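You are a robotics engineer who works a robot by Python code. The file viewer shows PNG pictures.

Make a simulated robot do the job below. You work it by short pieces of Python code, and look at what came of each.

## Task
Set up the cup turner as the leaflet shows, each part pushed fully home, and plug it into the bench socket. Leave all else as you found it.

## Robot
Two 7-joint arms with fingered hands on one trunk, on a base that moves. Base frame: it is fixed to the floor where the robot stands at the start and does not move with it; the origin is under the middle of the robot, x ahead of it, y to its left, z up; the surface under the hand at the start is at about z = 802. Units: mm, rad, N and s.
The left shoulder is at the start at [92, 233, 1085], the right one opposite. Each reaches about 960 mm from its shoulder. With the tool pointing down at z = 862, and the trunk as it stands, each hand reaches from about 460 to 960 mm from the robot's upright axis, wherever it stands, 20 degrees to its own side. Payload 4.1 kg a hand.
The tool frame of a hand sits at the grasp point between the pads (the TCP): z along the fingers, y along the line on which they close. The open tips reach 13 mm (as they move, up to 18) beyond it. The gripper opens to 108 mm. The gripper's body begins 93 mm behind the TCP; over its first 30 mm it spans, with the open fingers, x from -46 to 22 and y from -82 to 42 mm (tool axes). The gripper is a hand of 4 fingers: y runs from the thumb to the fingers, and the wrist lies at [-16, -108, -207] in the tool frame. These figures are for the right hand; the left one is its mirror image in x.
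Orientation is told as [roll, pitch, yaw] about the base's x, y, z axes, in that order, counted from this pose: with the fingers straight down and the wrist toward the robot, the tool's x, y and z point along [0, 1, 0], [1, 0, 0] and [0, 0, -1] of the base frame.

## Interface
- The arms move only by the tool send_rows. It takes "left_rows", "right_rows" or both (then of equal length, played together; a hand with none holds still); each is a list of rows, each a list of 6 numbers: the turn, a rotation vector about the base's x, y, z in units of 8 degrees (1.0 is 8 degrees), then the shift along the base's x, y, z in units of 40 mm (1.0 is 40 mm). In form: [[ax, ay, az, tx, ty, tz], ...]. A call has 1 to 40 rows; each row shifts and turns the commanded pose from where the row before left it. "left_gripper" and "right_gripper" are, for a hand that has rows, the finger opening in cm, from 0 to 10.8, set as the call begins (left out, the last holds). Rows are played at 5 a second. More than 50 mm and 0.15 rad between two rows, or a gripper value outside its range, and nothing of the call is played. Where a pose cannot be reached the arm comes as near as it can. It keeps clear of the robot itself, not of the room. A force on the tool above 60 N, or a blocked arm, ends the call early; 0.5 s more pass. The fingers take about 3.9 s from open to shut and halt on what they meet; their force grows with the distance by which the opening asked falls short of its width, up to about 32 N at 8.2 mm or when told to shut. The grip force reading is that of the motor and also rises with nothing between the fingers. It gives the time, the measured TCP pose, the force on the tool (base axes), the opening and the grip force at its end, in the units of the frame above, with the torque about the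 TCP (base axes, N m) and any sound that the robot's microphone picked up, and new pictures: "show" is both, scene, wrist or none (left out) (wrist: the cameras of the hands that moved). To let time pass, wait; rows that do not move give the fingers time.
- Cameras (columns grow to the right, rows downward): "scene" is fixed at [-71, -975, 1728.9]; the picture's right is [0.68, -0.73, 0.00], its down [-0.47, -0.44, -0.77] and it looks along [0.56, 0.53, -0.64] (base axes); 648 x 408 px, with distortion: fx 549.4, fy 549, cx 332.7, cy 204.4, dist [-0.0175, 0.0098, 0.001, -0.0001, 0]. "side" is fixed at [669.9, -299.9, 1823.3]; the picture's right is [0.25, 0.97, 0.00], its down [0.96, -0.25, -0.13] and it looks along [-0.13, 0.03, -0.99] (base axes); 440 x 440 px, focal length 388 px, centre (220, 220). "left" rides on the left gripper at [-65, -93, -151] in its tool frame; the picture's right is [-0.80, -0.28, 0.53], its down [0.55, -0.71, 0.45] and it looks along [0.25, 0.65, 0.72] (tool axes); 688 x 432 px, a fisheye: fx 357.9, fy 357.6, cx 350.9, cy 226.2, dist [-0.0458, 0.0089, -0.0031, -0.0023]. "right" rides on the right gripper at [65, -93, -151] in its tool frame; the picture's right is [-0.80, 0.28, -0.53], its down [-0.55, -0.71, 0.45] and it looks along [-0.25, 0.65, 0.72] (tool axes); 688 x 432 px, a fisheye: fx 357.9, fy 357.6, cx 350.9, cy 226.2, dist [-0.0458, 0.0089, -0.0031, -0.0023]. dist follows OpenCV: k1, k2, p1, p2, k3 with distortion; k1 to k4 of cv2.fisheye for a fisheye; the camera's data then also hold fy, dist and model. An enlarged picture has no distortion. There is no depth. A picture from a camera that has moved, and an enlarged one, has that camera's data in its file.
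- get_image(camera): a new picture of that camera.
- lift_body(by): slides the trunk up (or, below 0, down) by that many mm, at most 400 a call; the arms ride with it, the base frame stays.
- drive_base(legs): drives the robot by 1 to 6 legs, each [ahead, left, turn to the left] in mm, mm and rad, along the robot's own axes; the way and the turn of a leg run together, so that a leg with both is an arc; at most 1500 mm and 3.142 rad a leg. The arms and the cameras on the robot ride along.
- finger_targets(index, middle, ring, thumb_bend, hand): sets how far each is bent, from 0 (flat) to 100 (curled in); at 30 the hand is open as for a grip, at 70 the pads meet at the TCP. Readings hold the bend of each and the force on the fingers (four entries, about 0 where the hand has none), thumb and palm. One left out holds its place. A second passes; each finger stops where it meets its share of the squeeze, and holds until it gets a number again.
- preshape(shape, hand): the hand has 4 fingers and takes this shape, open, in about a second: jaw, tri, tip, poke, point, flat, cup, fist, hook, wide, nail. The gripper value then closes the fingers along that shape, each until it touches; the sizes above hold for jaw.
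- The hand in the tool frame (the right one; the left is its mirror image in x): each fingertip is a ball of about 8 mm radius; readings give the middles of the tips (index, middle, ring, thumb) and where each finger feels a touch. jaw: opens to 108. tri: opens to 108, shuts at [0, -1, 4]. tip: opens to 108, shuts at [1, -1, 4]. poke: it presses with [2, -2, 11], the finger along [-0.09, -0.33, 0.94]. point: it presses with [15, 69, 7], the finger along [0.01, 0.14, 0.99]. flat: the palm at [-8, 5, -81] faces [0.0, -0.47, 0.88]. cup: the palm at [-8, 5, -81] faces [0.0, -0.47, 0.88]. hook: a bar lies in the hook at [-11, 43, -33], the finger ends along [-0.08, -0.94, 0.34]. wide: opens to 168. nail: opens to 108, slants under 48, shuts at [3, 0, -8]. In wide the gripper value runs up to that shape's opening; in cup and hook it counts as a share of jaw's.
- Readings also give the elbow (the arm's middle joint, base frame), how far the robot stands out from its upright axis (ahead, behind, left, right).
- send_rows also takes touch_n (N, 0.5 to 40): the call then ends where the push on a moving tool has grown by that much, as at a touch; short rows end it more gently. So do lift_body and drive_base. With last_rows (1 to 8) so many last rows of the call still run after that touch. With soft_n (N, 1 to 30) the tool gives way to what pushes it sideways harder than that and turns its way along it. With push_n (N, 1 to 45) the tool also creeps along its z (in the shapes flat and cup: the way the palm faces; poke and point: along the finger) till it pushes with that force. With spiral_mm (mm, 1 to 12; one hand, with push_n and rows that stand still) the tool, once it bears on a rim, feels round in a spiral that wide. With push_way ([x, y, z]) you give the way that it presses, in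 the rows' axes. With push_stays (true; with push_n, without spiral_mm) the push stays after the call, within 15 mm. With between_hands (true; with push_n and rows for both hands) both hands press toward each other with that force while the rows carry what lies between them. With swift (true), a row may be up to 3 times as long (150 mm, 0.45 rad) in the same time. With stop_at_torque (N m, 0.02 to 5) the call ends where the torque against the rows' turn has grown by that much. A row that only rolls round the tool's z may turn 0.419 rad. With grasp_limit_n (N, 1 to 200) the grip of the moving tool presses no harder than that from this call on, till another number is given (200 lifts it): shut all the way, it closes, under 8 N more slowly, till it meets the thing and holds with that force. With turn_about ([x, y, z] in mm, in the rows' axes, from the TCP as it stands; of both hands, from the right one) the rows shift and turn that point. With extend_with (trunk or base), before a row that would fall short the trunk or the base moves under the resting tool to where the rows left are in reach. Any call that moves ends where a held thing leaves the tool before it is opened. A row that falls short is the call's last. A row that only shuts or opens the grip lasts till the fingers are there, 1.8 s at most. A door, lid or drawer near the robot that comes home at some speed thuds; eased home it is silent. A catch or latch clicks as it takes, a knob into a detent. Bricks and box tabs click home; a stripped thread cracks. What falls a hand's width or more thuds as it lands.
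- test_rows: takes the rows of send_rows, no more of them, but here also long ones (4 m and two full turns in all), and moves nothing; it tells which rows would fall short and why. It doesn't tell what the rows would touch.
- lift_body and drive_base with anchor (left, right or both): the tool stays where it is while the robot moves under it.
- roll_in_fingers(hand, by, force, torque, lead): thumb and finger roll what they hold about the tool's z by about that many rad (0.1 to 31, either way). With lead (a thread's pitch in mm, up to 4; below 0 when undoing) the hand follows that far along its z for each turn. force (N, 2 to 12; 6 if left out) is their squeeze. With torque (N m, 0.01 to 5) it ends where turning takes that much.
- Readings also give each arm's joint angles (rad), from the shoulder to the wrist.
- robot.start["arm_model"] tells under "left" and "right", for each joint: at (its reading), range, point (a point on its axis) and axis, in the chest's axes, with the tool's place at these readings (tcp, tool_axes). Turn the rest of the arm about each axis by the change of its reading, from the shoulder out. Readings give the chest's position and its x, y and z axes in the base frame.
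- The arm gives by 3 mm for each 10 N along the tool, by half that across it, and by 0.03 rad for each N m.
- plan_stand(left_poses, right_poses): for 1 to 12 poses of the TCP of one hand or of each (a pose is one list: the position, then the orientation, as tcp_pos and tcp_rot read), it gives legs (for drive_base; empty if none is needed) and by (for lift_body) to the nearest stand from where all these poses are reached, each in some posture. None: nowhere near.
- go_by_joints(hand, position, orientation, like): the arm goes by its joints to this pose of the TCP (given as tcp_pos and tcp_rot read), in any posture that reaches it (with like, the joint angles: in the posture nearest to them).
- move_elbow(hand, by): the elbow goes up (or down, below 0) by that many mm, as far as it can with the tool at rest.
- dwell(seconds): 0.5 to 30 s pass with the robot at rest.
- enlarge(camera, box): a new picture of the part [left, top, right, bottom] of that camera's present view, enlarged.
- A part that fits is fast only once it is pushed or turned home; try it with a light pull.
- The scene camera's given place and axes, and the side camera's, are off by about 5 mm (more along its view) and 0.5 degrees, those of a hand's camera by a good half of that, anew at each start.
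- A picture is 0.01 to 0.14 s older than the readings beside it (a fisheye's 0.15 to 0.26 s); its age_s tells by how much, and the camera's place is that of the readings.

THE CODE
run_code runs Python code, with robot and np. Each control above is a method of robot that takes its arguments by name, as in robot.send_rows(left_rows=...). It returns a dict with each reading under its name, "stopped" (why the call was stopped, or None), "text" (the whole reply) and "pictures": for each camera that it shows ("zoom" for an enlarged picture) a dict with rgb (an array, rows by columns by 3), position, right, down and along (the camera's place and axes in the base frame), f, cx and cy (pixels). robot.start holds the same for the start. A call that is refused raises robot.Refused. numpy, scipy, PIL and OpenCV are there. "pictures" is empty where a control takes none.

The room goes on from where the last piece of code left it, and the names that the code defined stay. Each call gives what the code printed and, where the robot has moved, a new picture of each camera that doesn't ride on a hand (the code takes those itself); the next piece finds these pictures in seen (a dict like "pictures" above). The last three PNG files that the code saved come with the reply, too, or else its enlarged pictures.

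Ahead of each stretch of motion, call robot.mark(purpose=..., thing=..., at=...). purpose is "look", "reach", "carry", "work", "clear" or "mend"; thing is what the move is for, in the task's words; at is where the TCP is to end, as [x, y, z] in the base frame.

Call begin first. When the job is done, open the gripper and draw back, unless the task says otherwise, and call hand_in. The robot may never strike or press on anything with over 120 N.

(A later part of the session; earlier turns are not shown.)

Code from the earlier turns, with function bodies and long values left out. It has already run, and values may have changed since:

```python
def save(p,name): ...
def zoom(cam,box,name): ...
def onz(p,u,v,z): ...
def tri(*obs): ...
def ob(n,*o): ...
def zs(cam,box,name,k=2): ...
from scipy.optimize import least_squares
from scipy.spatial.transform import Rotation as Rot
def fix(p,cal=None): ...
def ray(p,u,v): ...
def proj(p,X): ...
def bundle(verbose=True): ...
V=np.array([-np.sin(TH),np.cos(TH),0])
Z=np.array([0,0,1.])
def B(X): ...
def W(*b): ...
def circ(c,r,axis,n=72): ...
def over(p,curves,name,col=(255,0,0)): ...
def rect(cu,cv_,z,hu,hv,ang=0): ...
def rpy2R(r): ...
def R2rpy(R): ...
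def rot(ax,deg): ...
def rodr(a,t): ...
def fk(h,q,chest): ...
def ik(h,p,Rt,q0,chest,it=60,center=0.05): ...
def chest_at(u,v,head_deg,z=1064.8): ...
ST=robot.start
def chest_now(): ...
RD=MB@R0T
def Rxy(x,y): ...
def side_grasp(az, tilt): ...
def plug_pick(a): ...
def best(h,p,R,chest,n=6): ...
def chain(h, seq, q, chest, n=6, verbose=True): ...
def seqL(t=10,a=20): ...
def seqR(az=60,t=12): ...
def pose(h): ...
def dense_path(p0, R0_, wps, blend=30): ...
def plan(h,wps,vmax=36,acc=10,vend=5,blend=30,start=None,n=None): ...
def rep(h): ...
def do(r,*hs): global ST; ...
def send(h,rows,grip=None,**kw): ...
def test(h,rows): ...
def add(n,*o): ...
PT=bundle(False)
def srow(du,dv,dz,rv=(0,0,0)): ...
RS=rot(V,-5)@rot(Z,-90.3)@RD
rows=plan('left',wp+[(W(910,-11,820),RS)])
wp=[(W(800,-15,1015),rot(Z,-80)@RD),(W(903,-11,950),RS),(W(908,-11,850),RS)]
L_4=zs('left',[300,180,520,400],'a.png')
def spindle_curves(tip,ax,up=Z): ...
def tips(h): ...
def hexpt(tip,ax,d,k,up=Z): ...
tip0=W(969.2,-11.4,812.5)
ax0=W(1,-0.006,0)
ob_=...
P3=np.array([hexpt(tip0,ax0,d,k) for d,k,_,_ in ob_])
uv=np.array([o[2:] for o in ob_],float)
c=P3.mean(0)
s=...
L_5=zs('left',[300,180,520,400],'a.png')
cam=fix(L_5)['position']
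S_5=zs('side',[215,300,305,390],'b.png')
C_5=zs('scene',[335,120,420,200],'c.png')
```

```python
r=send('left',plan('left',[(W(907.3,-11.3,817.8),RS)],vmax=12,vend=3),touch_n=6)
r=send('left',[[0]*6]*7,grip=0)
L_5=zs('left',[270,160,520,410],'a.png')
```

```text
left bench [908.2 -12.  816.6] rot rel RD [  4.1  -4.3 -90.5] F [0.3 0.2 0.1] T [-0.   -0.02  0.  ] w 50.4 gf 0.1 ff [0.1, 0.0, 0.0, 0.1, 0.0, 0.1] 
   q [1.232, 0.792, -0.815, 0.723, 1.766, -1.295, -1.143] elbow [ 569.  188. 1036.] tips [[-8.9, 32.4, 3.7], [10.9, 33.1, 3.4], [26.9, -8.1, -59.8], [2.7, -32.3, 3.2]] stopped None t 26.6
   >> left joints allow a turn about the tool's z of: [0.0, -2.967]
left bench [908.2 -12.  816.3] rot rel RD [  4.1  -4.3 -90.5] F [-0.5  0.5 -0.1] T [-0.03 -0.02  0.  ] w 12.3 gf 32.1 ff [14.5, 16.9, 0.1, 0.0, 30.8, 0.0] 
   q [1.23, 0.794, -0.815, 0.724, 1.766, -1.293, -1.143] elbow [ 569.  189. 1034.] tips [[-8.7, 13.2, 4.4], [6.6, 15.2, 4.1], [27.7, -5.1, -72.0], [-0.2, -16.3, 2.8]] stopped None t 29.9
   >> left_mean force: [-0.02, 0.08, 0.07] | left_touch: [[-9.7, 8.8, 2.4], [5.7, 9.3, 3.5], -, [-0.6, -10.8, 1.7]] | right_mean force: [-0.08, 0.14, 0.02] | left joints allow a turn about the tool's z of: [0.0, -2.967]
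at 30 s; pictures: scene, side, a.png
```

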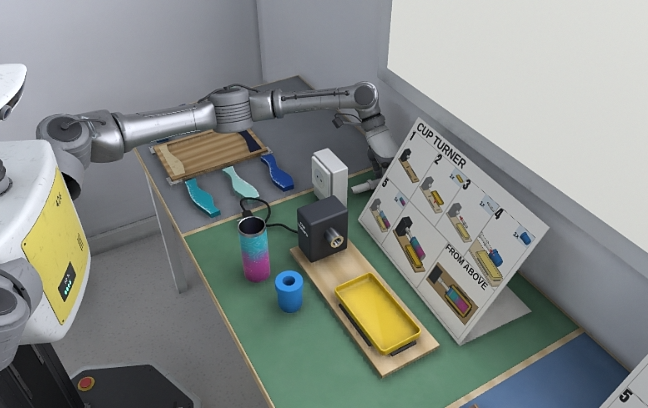

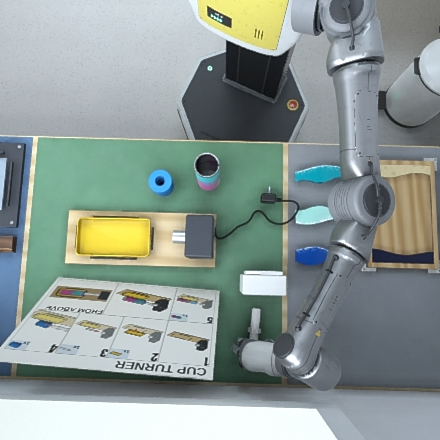

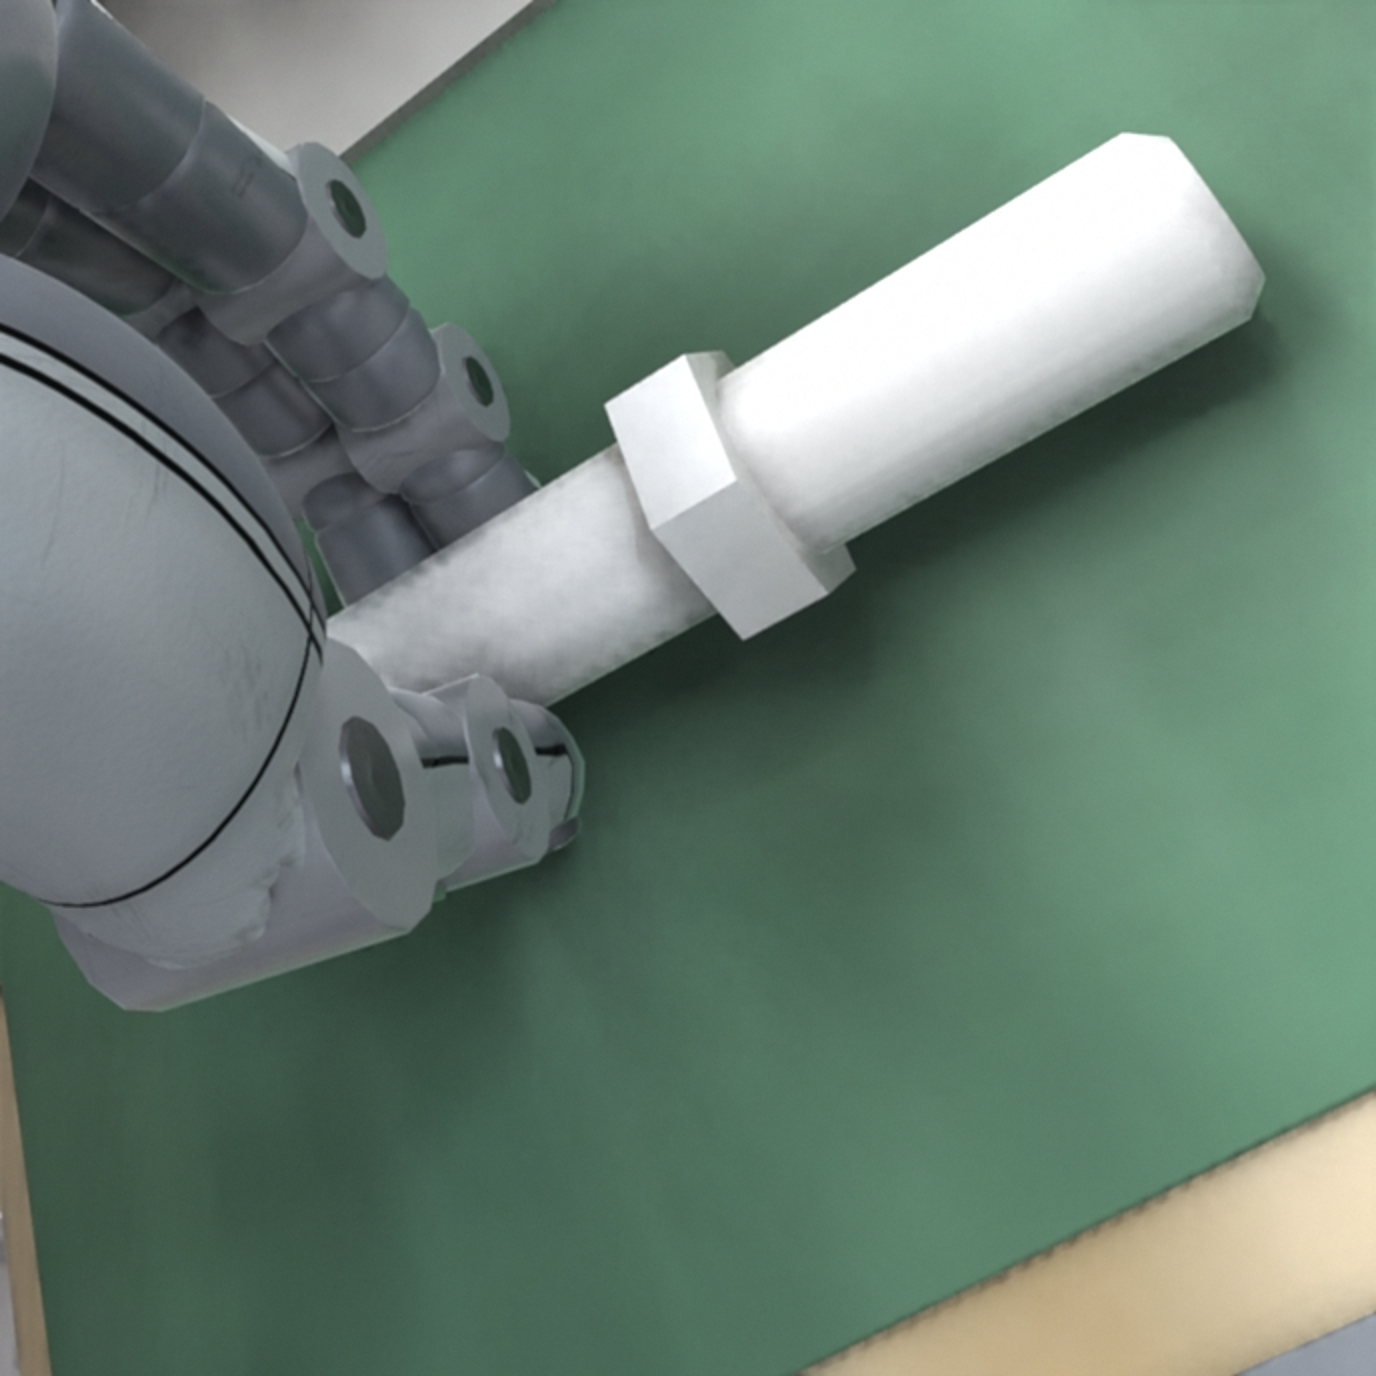

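```python
def fit_sp(obs,tip0,ax0,up0=Z):
    # obs: (pic,d,k,u,v); k None = on the axis
    def model(x):
        Rr=Rot.from_rotvec(x[3:]/57.3).as_matrix(); c=tip0-ax0*70
        return c+x[:3]+Rr@(tip0-c),Rr@ax0,Rr@up0
    def res(x):
        t,a,u_=model(x)
        return np.concatenate([(proj(p,t-a*d if k is None else hexpt(t,a,d,k,u_))[0]-[u,v]) for p,d,k,u,v in obs])
    s=least_squares(res,np.zeros(6)); t,a,u_=model(s.x); print('fit',B(t),B(a)*57.3,B(u_)*57.3,'res',np.abs(s.fun).max().round(1)); return t,a,u_
t,a,u_=fit_sp([(L_5,100,2,686,354),(L_5,100,1,738,479),(L_5,90,2,604,404),(L_5,90,1,650,529),(L_5,100,0,827,593),(L_5,90,0,744,639),(L_5,100,3,723,351),(L_5,100,5,855,569),(L_5,150,None,1217,209)],tip0,ax0/np.linalg.norm(ax0))
p0,Rc=pose('left'); ax_t=Rc.T@a; tip_t=Rc.T@(t-p0); print(ax_t,tip_t)
def align(a,b):
    a=a/np.linalg.norm(a);b=b/np.linalg.norm(b);c=np.cross(a,b);n=np.linalg.norm(c)
    return np.eye(3) if n<1e-9 else Rot.from_rotvec(c/n*np.arctan2(n,a@b)).as_matrix()
RI=rot(Z,90)@Rc; RI=align(RI@ax_t,V)@RI
tip_t2=np.array([0,-0.8,2.2])+ax_t*60
pI=W(647,-215.3-14,888.5)-RI@tip_t2; print(B(pI))
wp=[(p0+W(0,0,150),Rc),(W(800,-50,1000),rot(Z,20)@Rc),(W(655,-280,985),RI),(pI+W(0,-4,45),RI),(pI,RI)]
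rows=plan('left',wp,blend=35,acc=8,vend=4);r=test('left',rows)
```

```text
fit [963.62 -20.08 813.15] [57.03 -5.47  0.94] [-1.02 -0.74 57.29] res 2.4
[0.99 0.09 0.08] [54.94  7.54  8.29]
[ 647.81 -289.4   890.69]
26 every row is in reach
left fingertips at the last pose, as now bent (base frame): [[552.0, -469.0, 886.0], [557.0, -455.0, 887.0], [540.0, -436.0, 964.0], [525.0, -455.0, 888.0]]
at 30 s; pictures: scene, side
```

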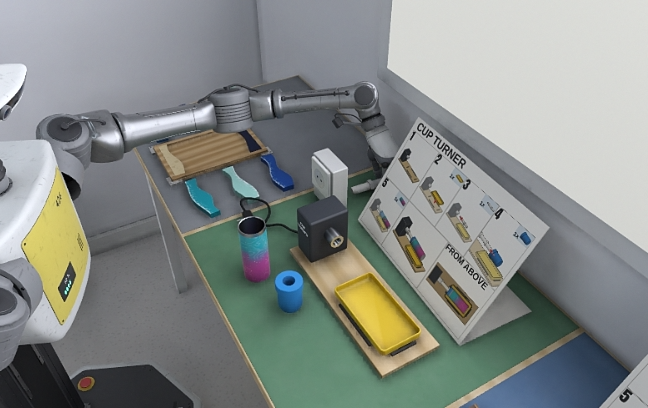

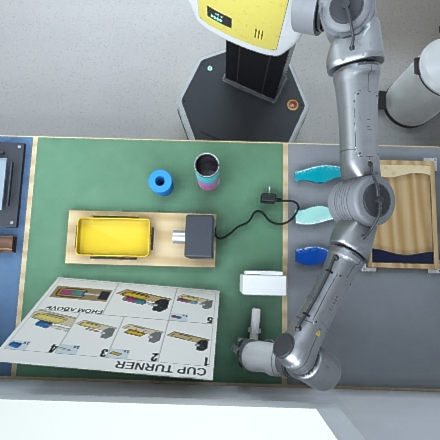

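```python
robot.mark(purpose='carry',thing='spindle',at=pI.round(1).tolist())
r=send('left',rows)
L_6=zs('left',[270,160,520,410],'a.png')
S_6=zs('side',[120,198,200,278],'b.png',3)
C_6=zs('scene',[310,215,418,283],'c.png')
```

```text
left bench [ 647.7 -290.3  890.1] rot rel RD [4.  0.3 4.9] F [-0.3  0.6 -1. ] T [0.03 0.01 0.  ] w 11.7 gf 31.6 ff [13.0, 14.5, 0.0, 0.0, 28.3, 0.0] 
   q [1.592, 0.534, -1.428, 1.71, 1.07, -1.733, 1.955] elbow [ 563.   46. 1114.] tips [[-11.0, 12.9, 3.4], [8.1, 15.4, 3.7], [27.7, -5.1, -72.0], [0.5, -14.4, 2.3]] stopped None t 36.3
   >> left_touch: [[-11.7, 8.4, 2.2], [8.6, 10.9, 2.5], -, [0.0, -9.8, 0.8]] | left joints allow a turn about the tool's z of: [2.967, -1.571]
at 36 s; pictures: scene, side, a.png, b.png, c.png
```

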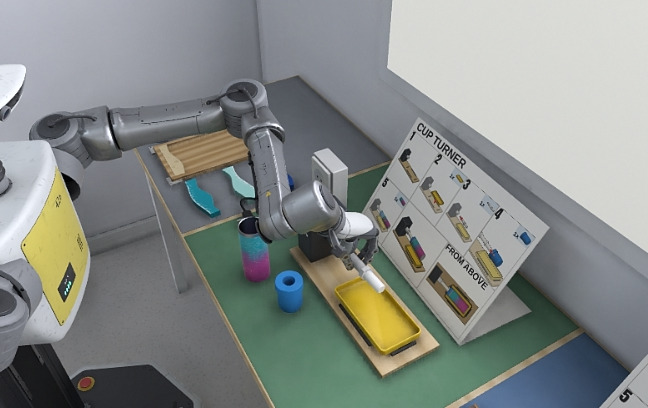

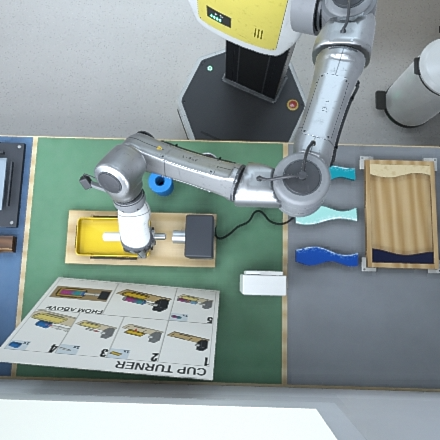

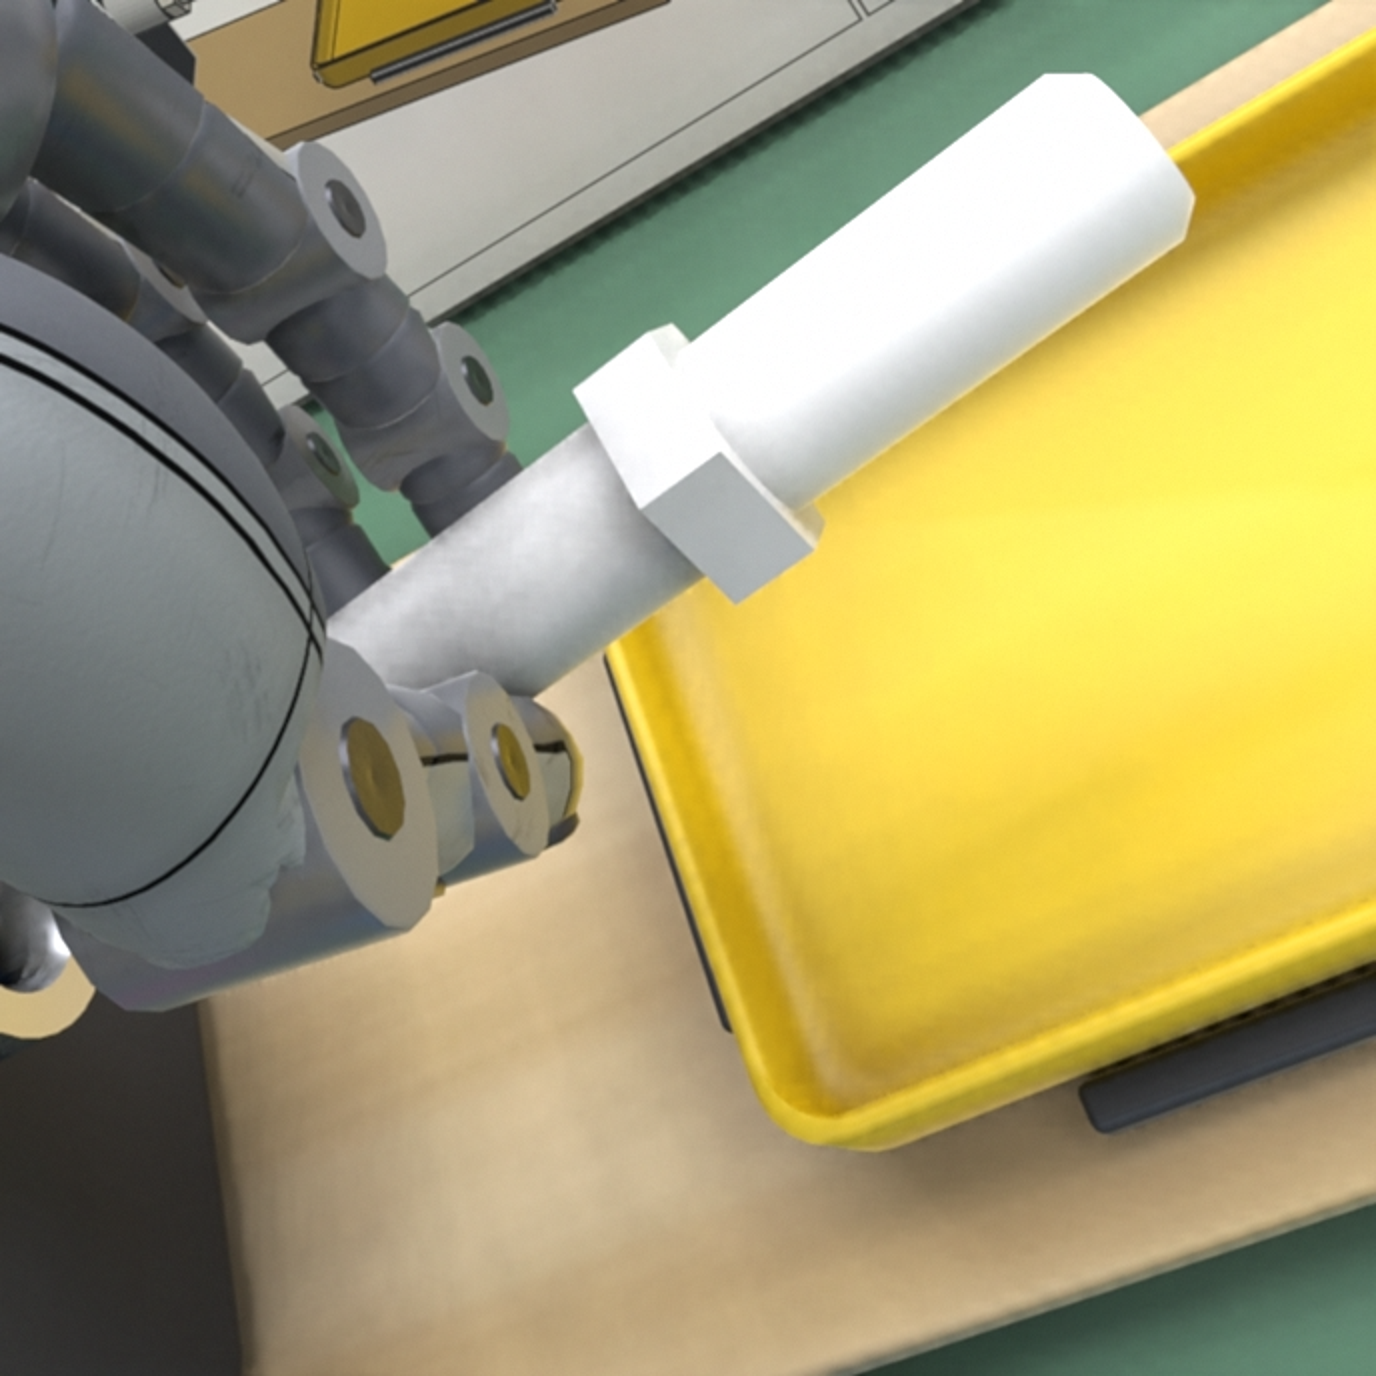

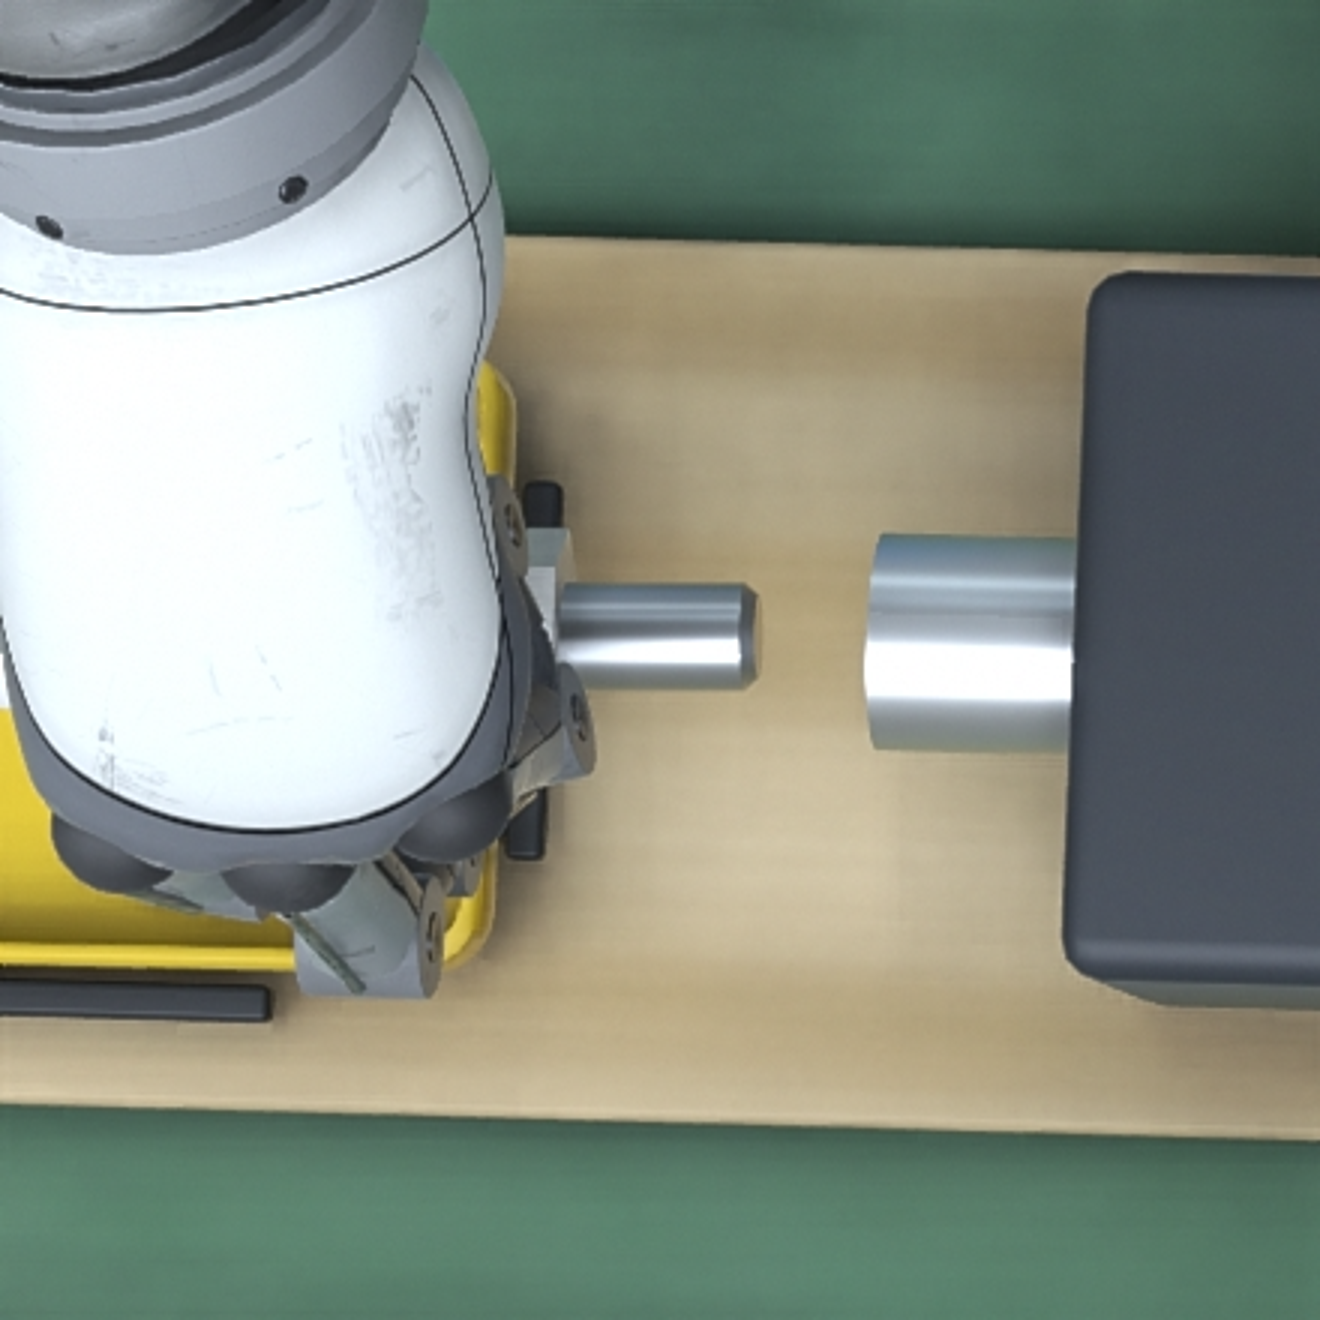

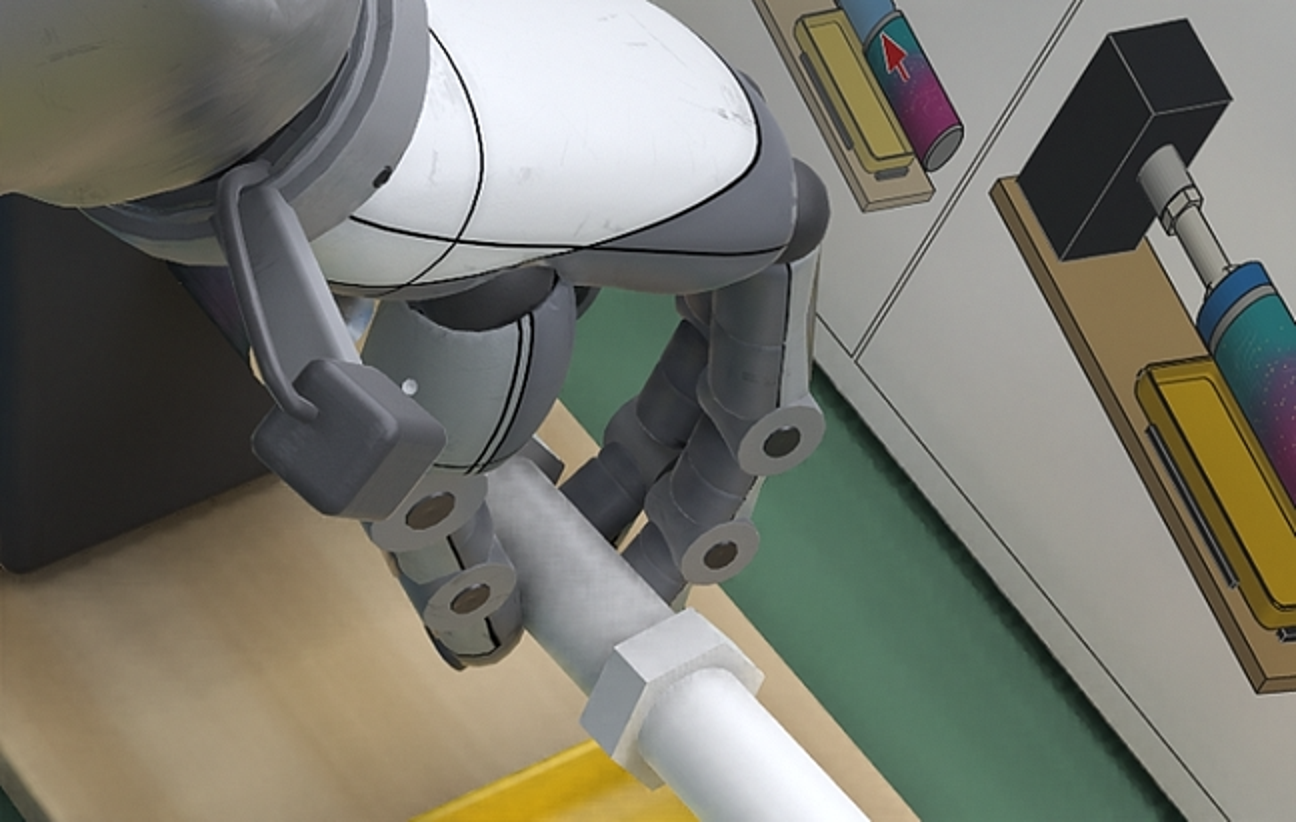

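```python
S_7=zs('side',[95,198,175,278],'b.png',3)
C_7=zs('scene',[325,238,425,301],'c.png')
```

```text
at 36 s; pictures: b.png, c.png
```

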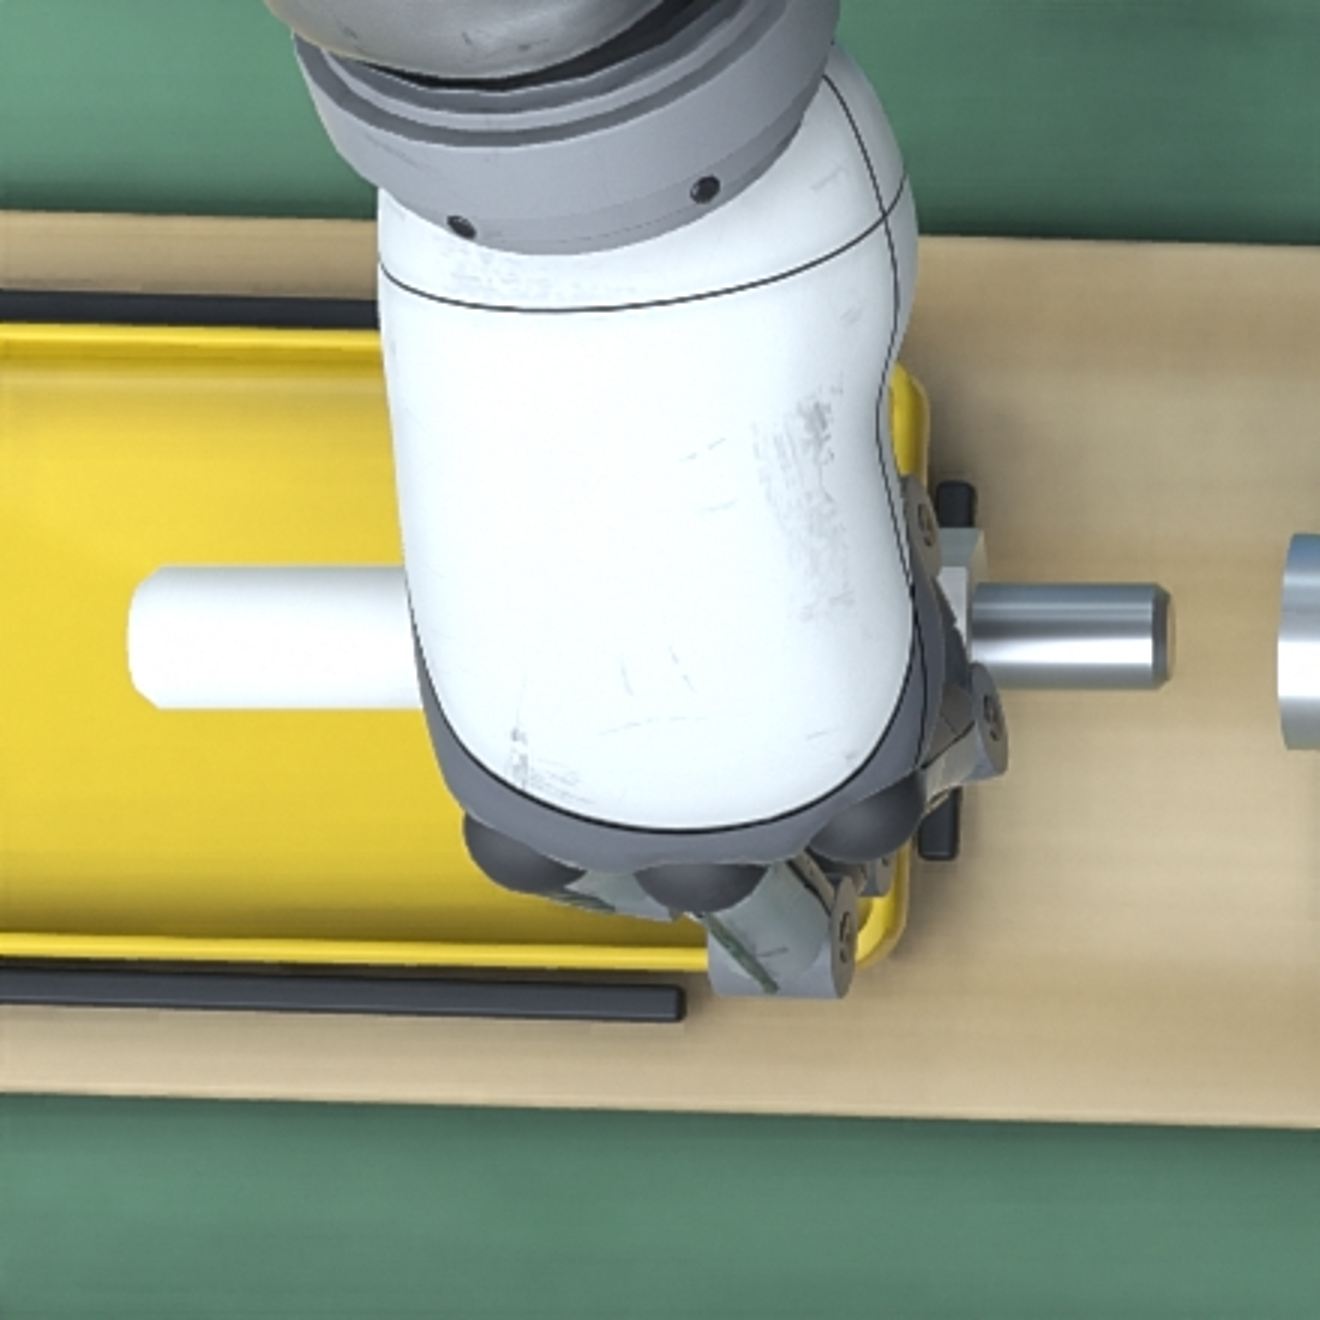

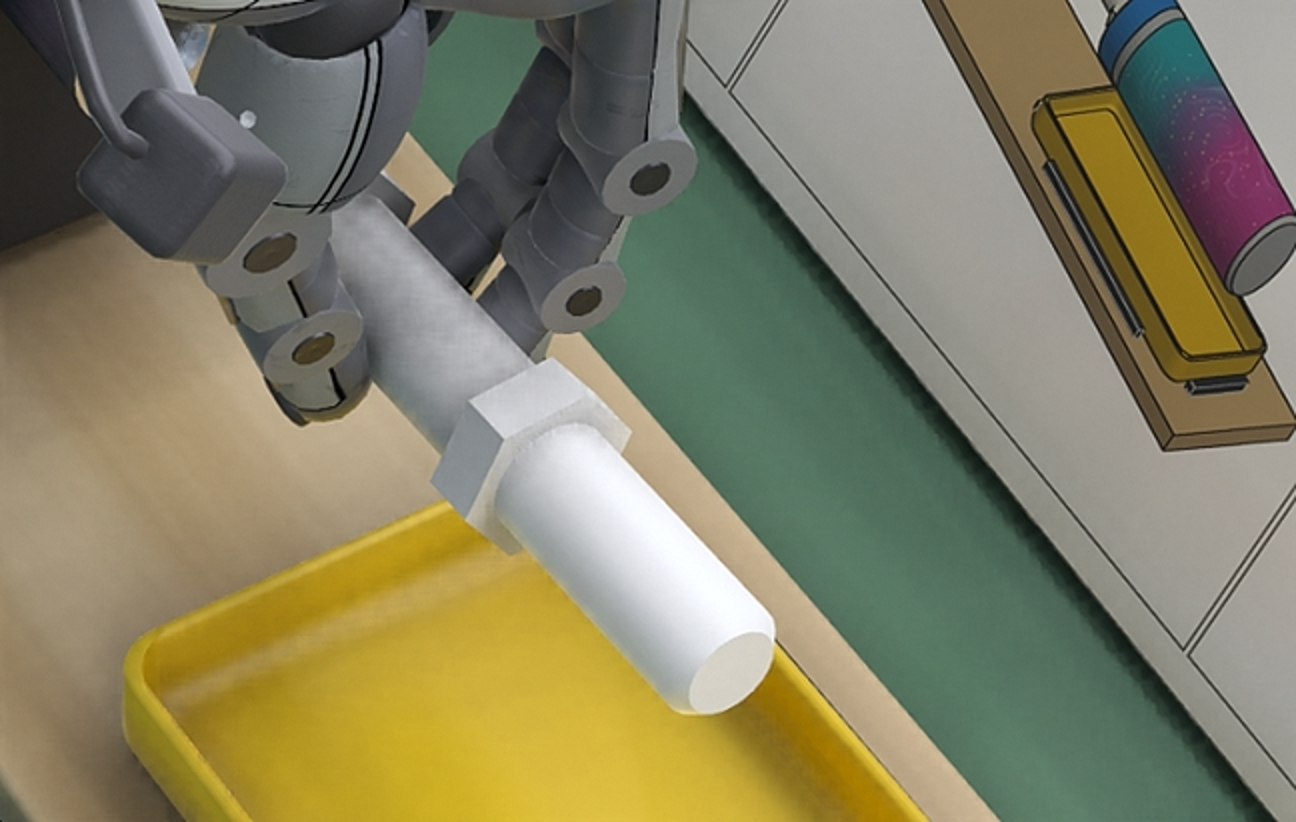

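```python
oC=[(C_7,90,1,471,399),(C_7,90,2,550,358),(C_7,90,0,431,481),(C_7,100,1,505,438),(C_7,100,0,464,521),(C_7,100,3,631,432),(C_7,100,5,511,555),(C_7,150,None,731,672)]
oS=[(S_7,0,None,1170,636.5),(S_7,150,None,137,637),(S_7,28.5,0,983,529),(S_7,28.5,1,968,567)]
oL=[(L_6,100,2,646,334),(L_6,100,1,721,452),(L_6,100,0,814,548),(L_6,100,3,672,324),(L_6,100,5,825,524),(L_6,90,2,573,389),(L_6,90,1,640,508),(L_6,90,0,736,604),(L_6,150,None,1142,136)]
t,a,u_=fit_sp(oC+oS,W(647,-230,887),V)
fit_sp(oL,W(647,-230,887),V)
print(B(PT['hub']))
over(C_7,spindle_curves(t,a,u_),'c.png');over(S_7,spindle_curves(t,a,u_)+[circ(PT['hub'],16,V)],'b.png')
```

```text
fit [ 648.02 -232.96  886.42] [-1.81 57.22 -2.42] [-3.83  2.29 57.13] res 3.3
fit [ 643.52 -231.55  888.54] [-6.95 56.88 -0.03] [-5.04 -0.58 57.07] res 1.8
[ 647.93 -215.29  886.59]
at 36 s; pictures: c.png, b.png
```

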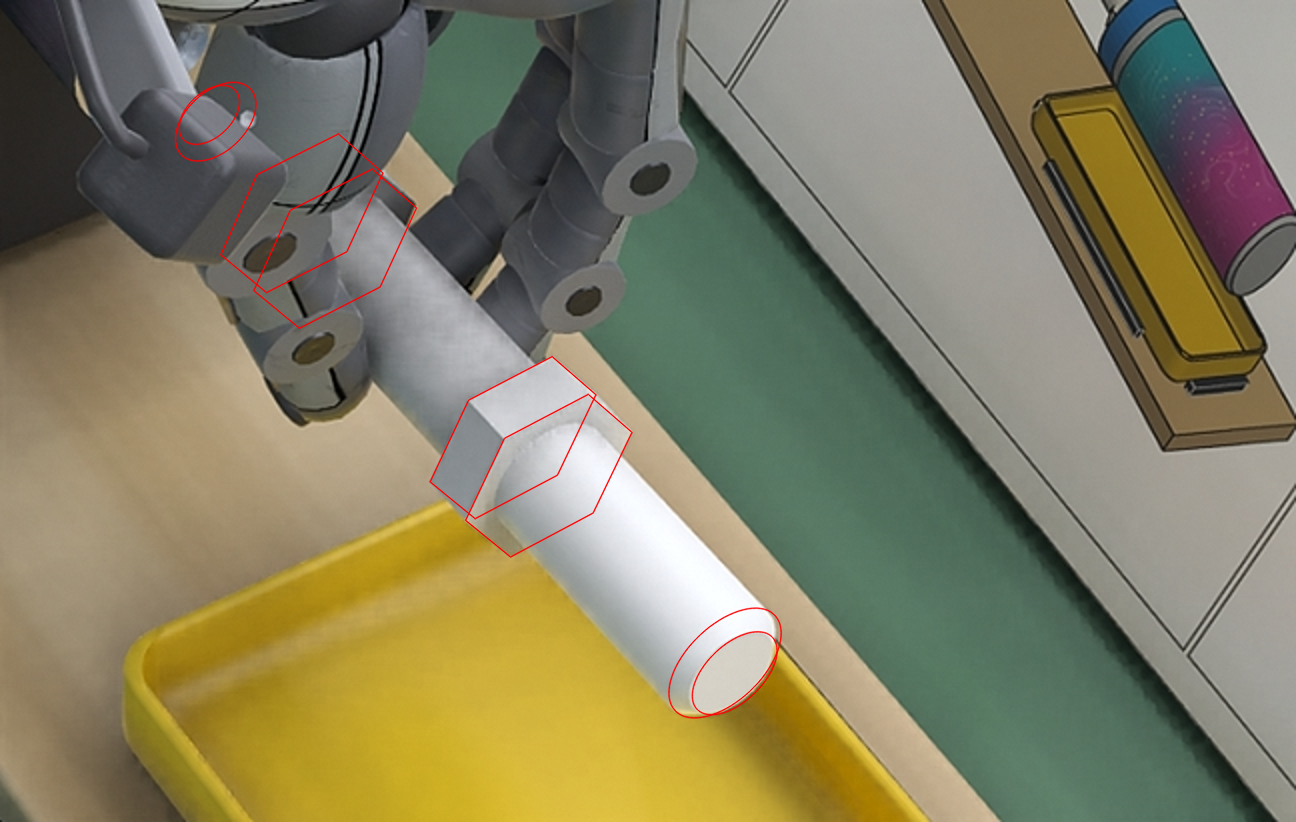

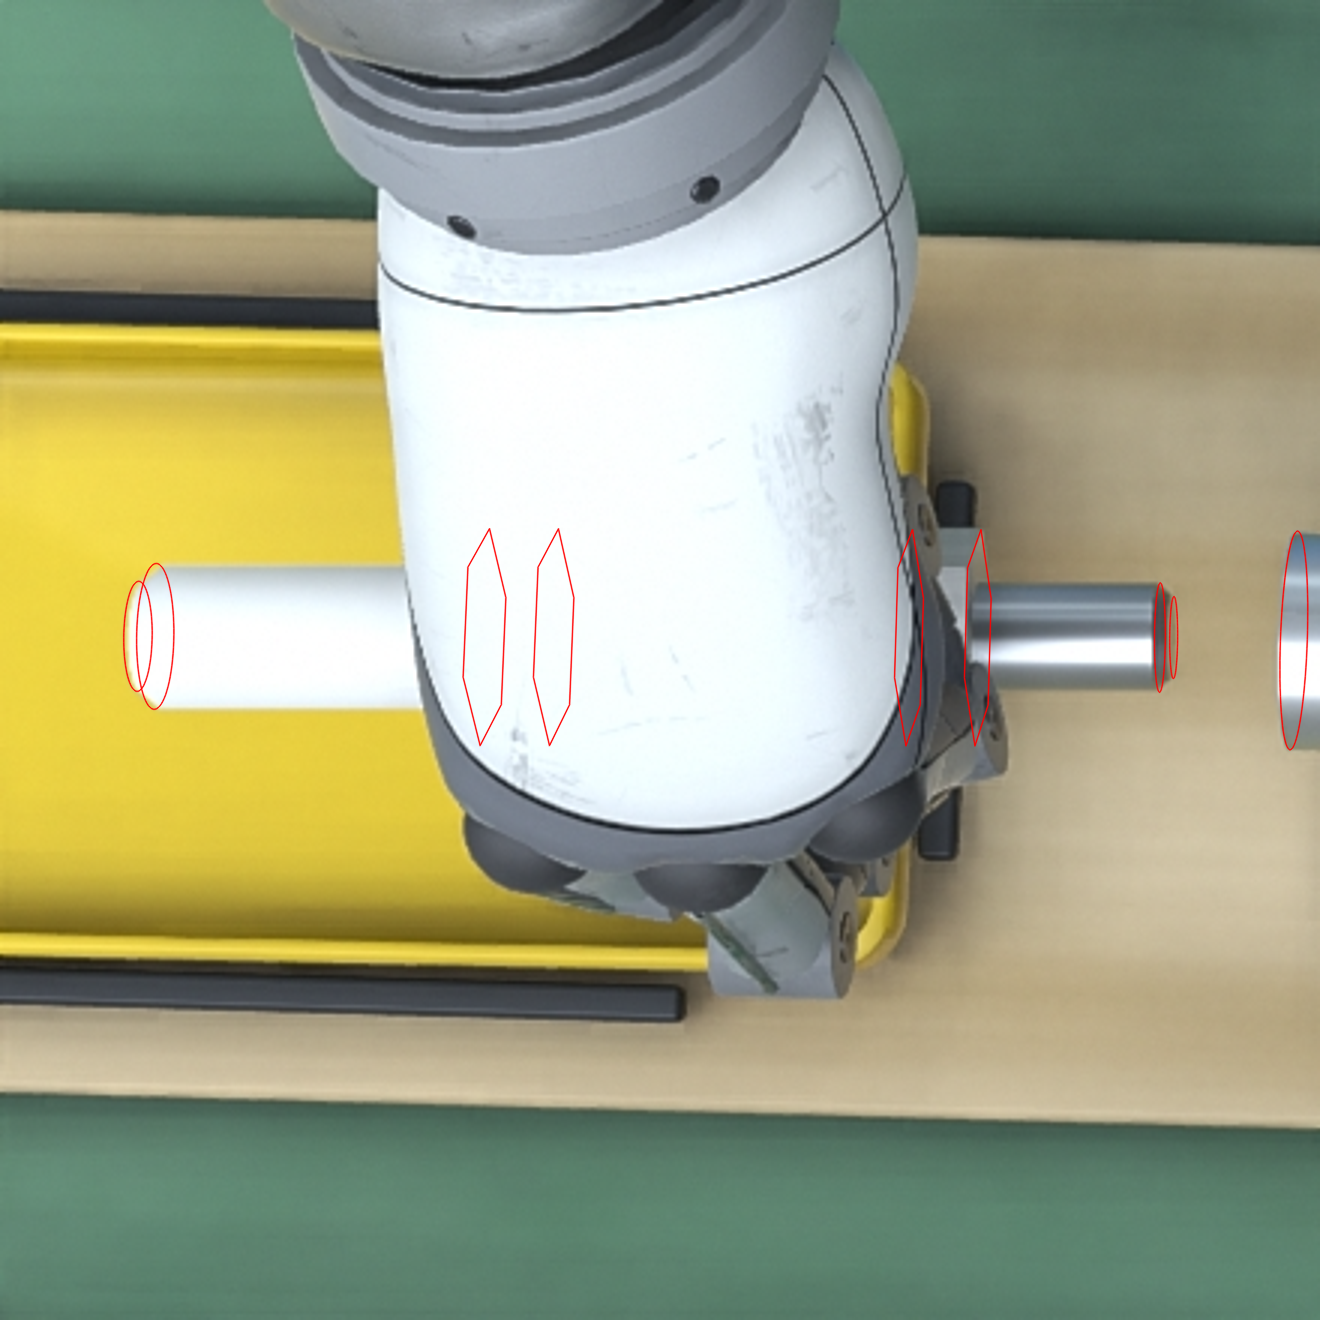

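```python
p0,Rc=pose('left'); dR=align(a,V)
tipT=PT['hub']-V*5
p1=tipT+dR@(p0-t); R1_=dR@Rc; print(B(p1))
pHome=p1+V*33.5
robot.mark(purpose='work',thing='spindle',at=pHome.round(1).tolist())
rows=plan('left',[(p1,R1_)],vmax=5,acc=3,vend=4)+[srow(0,2.5,0)]*13
r=send('left',rows,touch_n=12)
print('to go',(pHome-pose('left')[0])@V)
S_7=zs('side',[115,198,195,278],'b.png',2)
C_7=zs('scene',[310,225,410,288],'c.png')
home=spindle_curves(PT['hub']+V*28.5,V,u_)
over(S_7,home,'b.png');over(C_7,home,'c.png')
```

```text
[ 645.79 -277.69  887.84]
left bench [ 644.5 -271.3  887.9] rot rel RD [ 6.5 -0.3  3.5] F [-0.4 -1.7 -0.4] T [0.02 0.01 0.04] w 13.0 gf 32.2 ff [13.4, 15.0, 0.1, 0.0, 28.3, 0.0] 
   q [1.585, 0.565, -1.438, 1.766, 1.065, -1.754, 1.932] elbow [ 564.   59. 1115.] tips [[-9.8, 14.3, 3.6], [9.0, 15.3, 4.1], [27.7, -5.1, -72.0], [0.0, -13.8, 1.4]] stopped stopped in row 9 (left hand): the force on the tool changed by as much as was asked; the commanded pose now lies on the row's line, as far along as the tool got t 38.7
   >> left_touch: [[-9.6, 8.2, 2.3], [9.1, 9.5, 2.8], -, [0.4, -8.6, 0.6]] | left joints allow a turn about the tool's z of: [3.142, -1.571] | stopped in row 9 (left hand): the force on the tool changed by as much as was asked; the commanded pose now lies on the row's line, as far along as the tool got
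to go 27.151278882746272
at 39 s; pictures: scene, side, b.png, c.png
```

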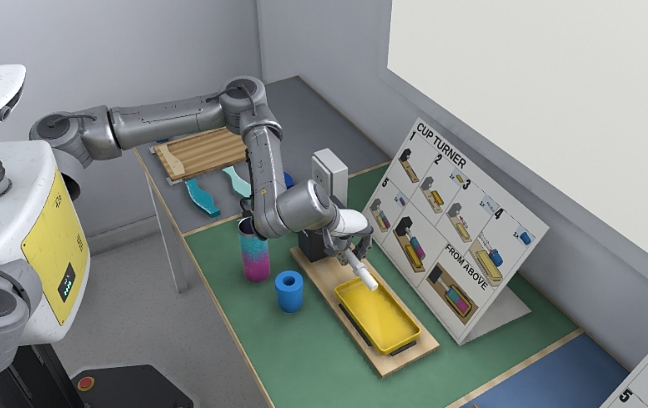

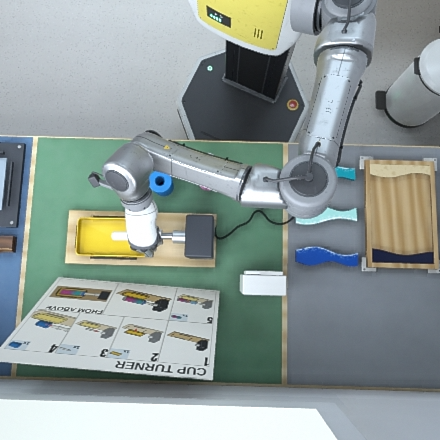

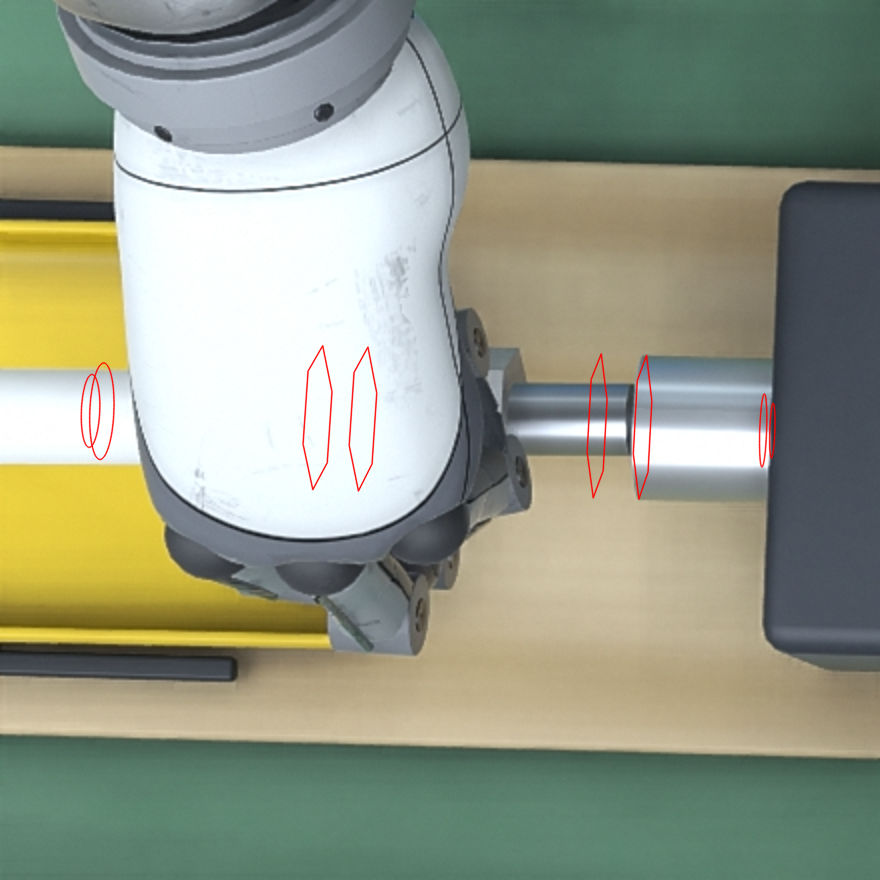

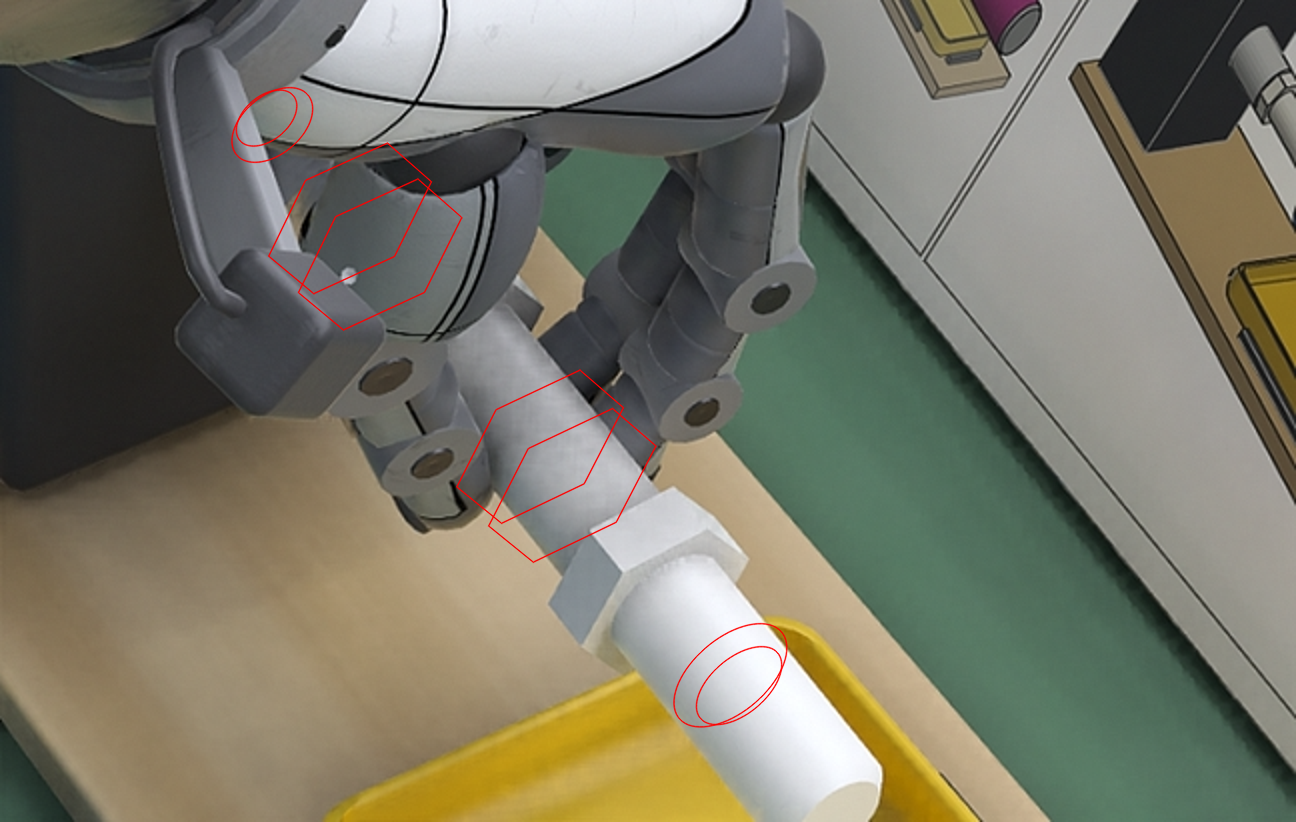

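```python
S_7=zs('side',[105,198,185,278],'b.png',3)
C_7=zs('scene',[320,234,420,297],'c.png')
```

```text
at 39 s; pictures: b.png, c.png
```

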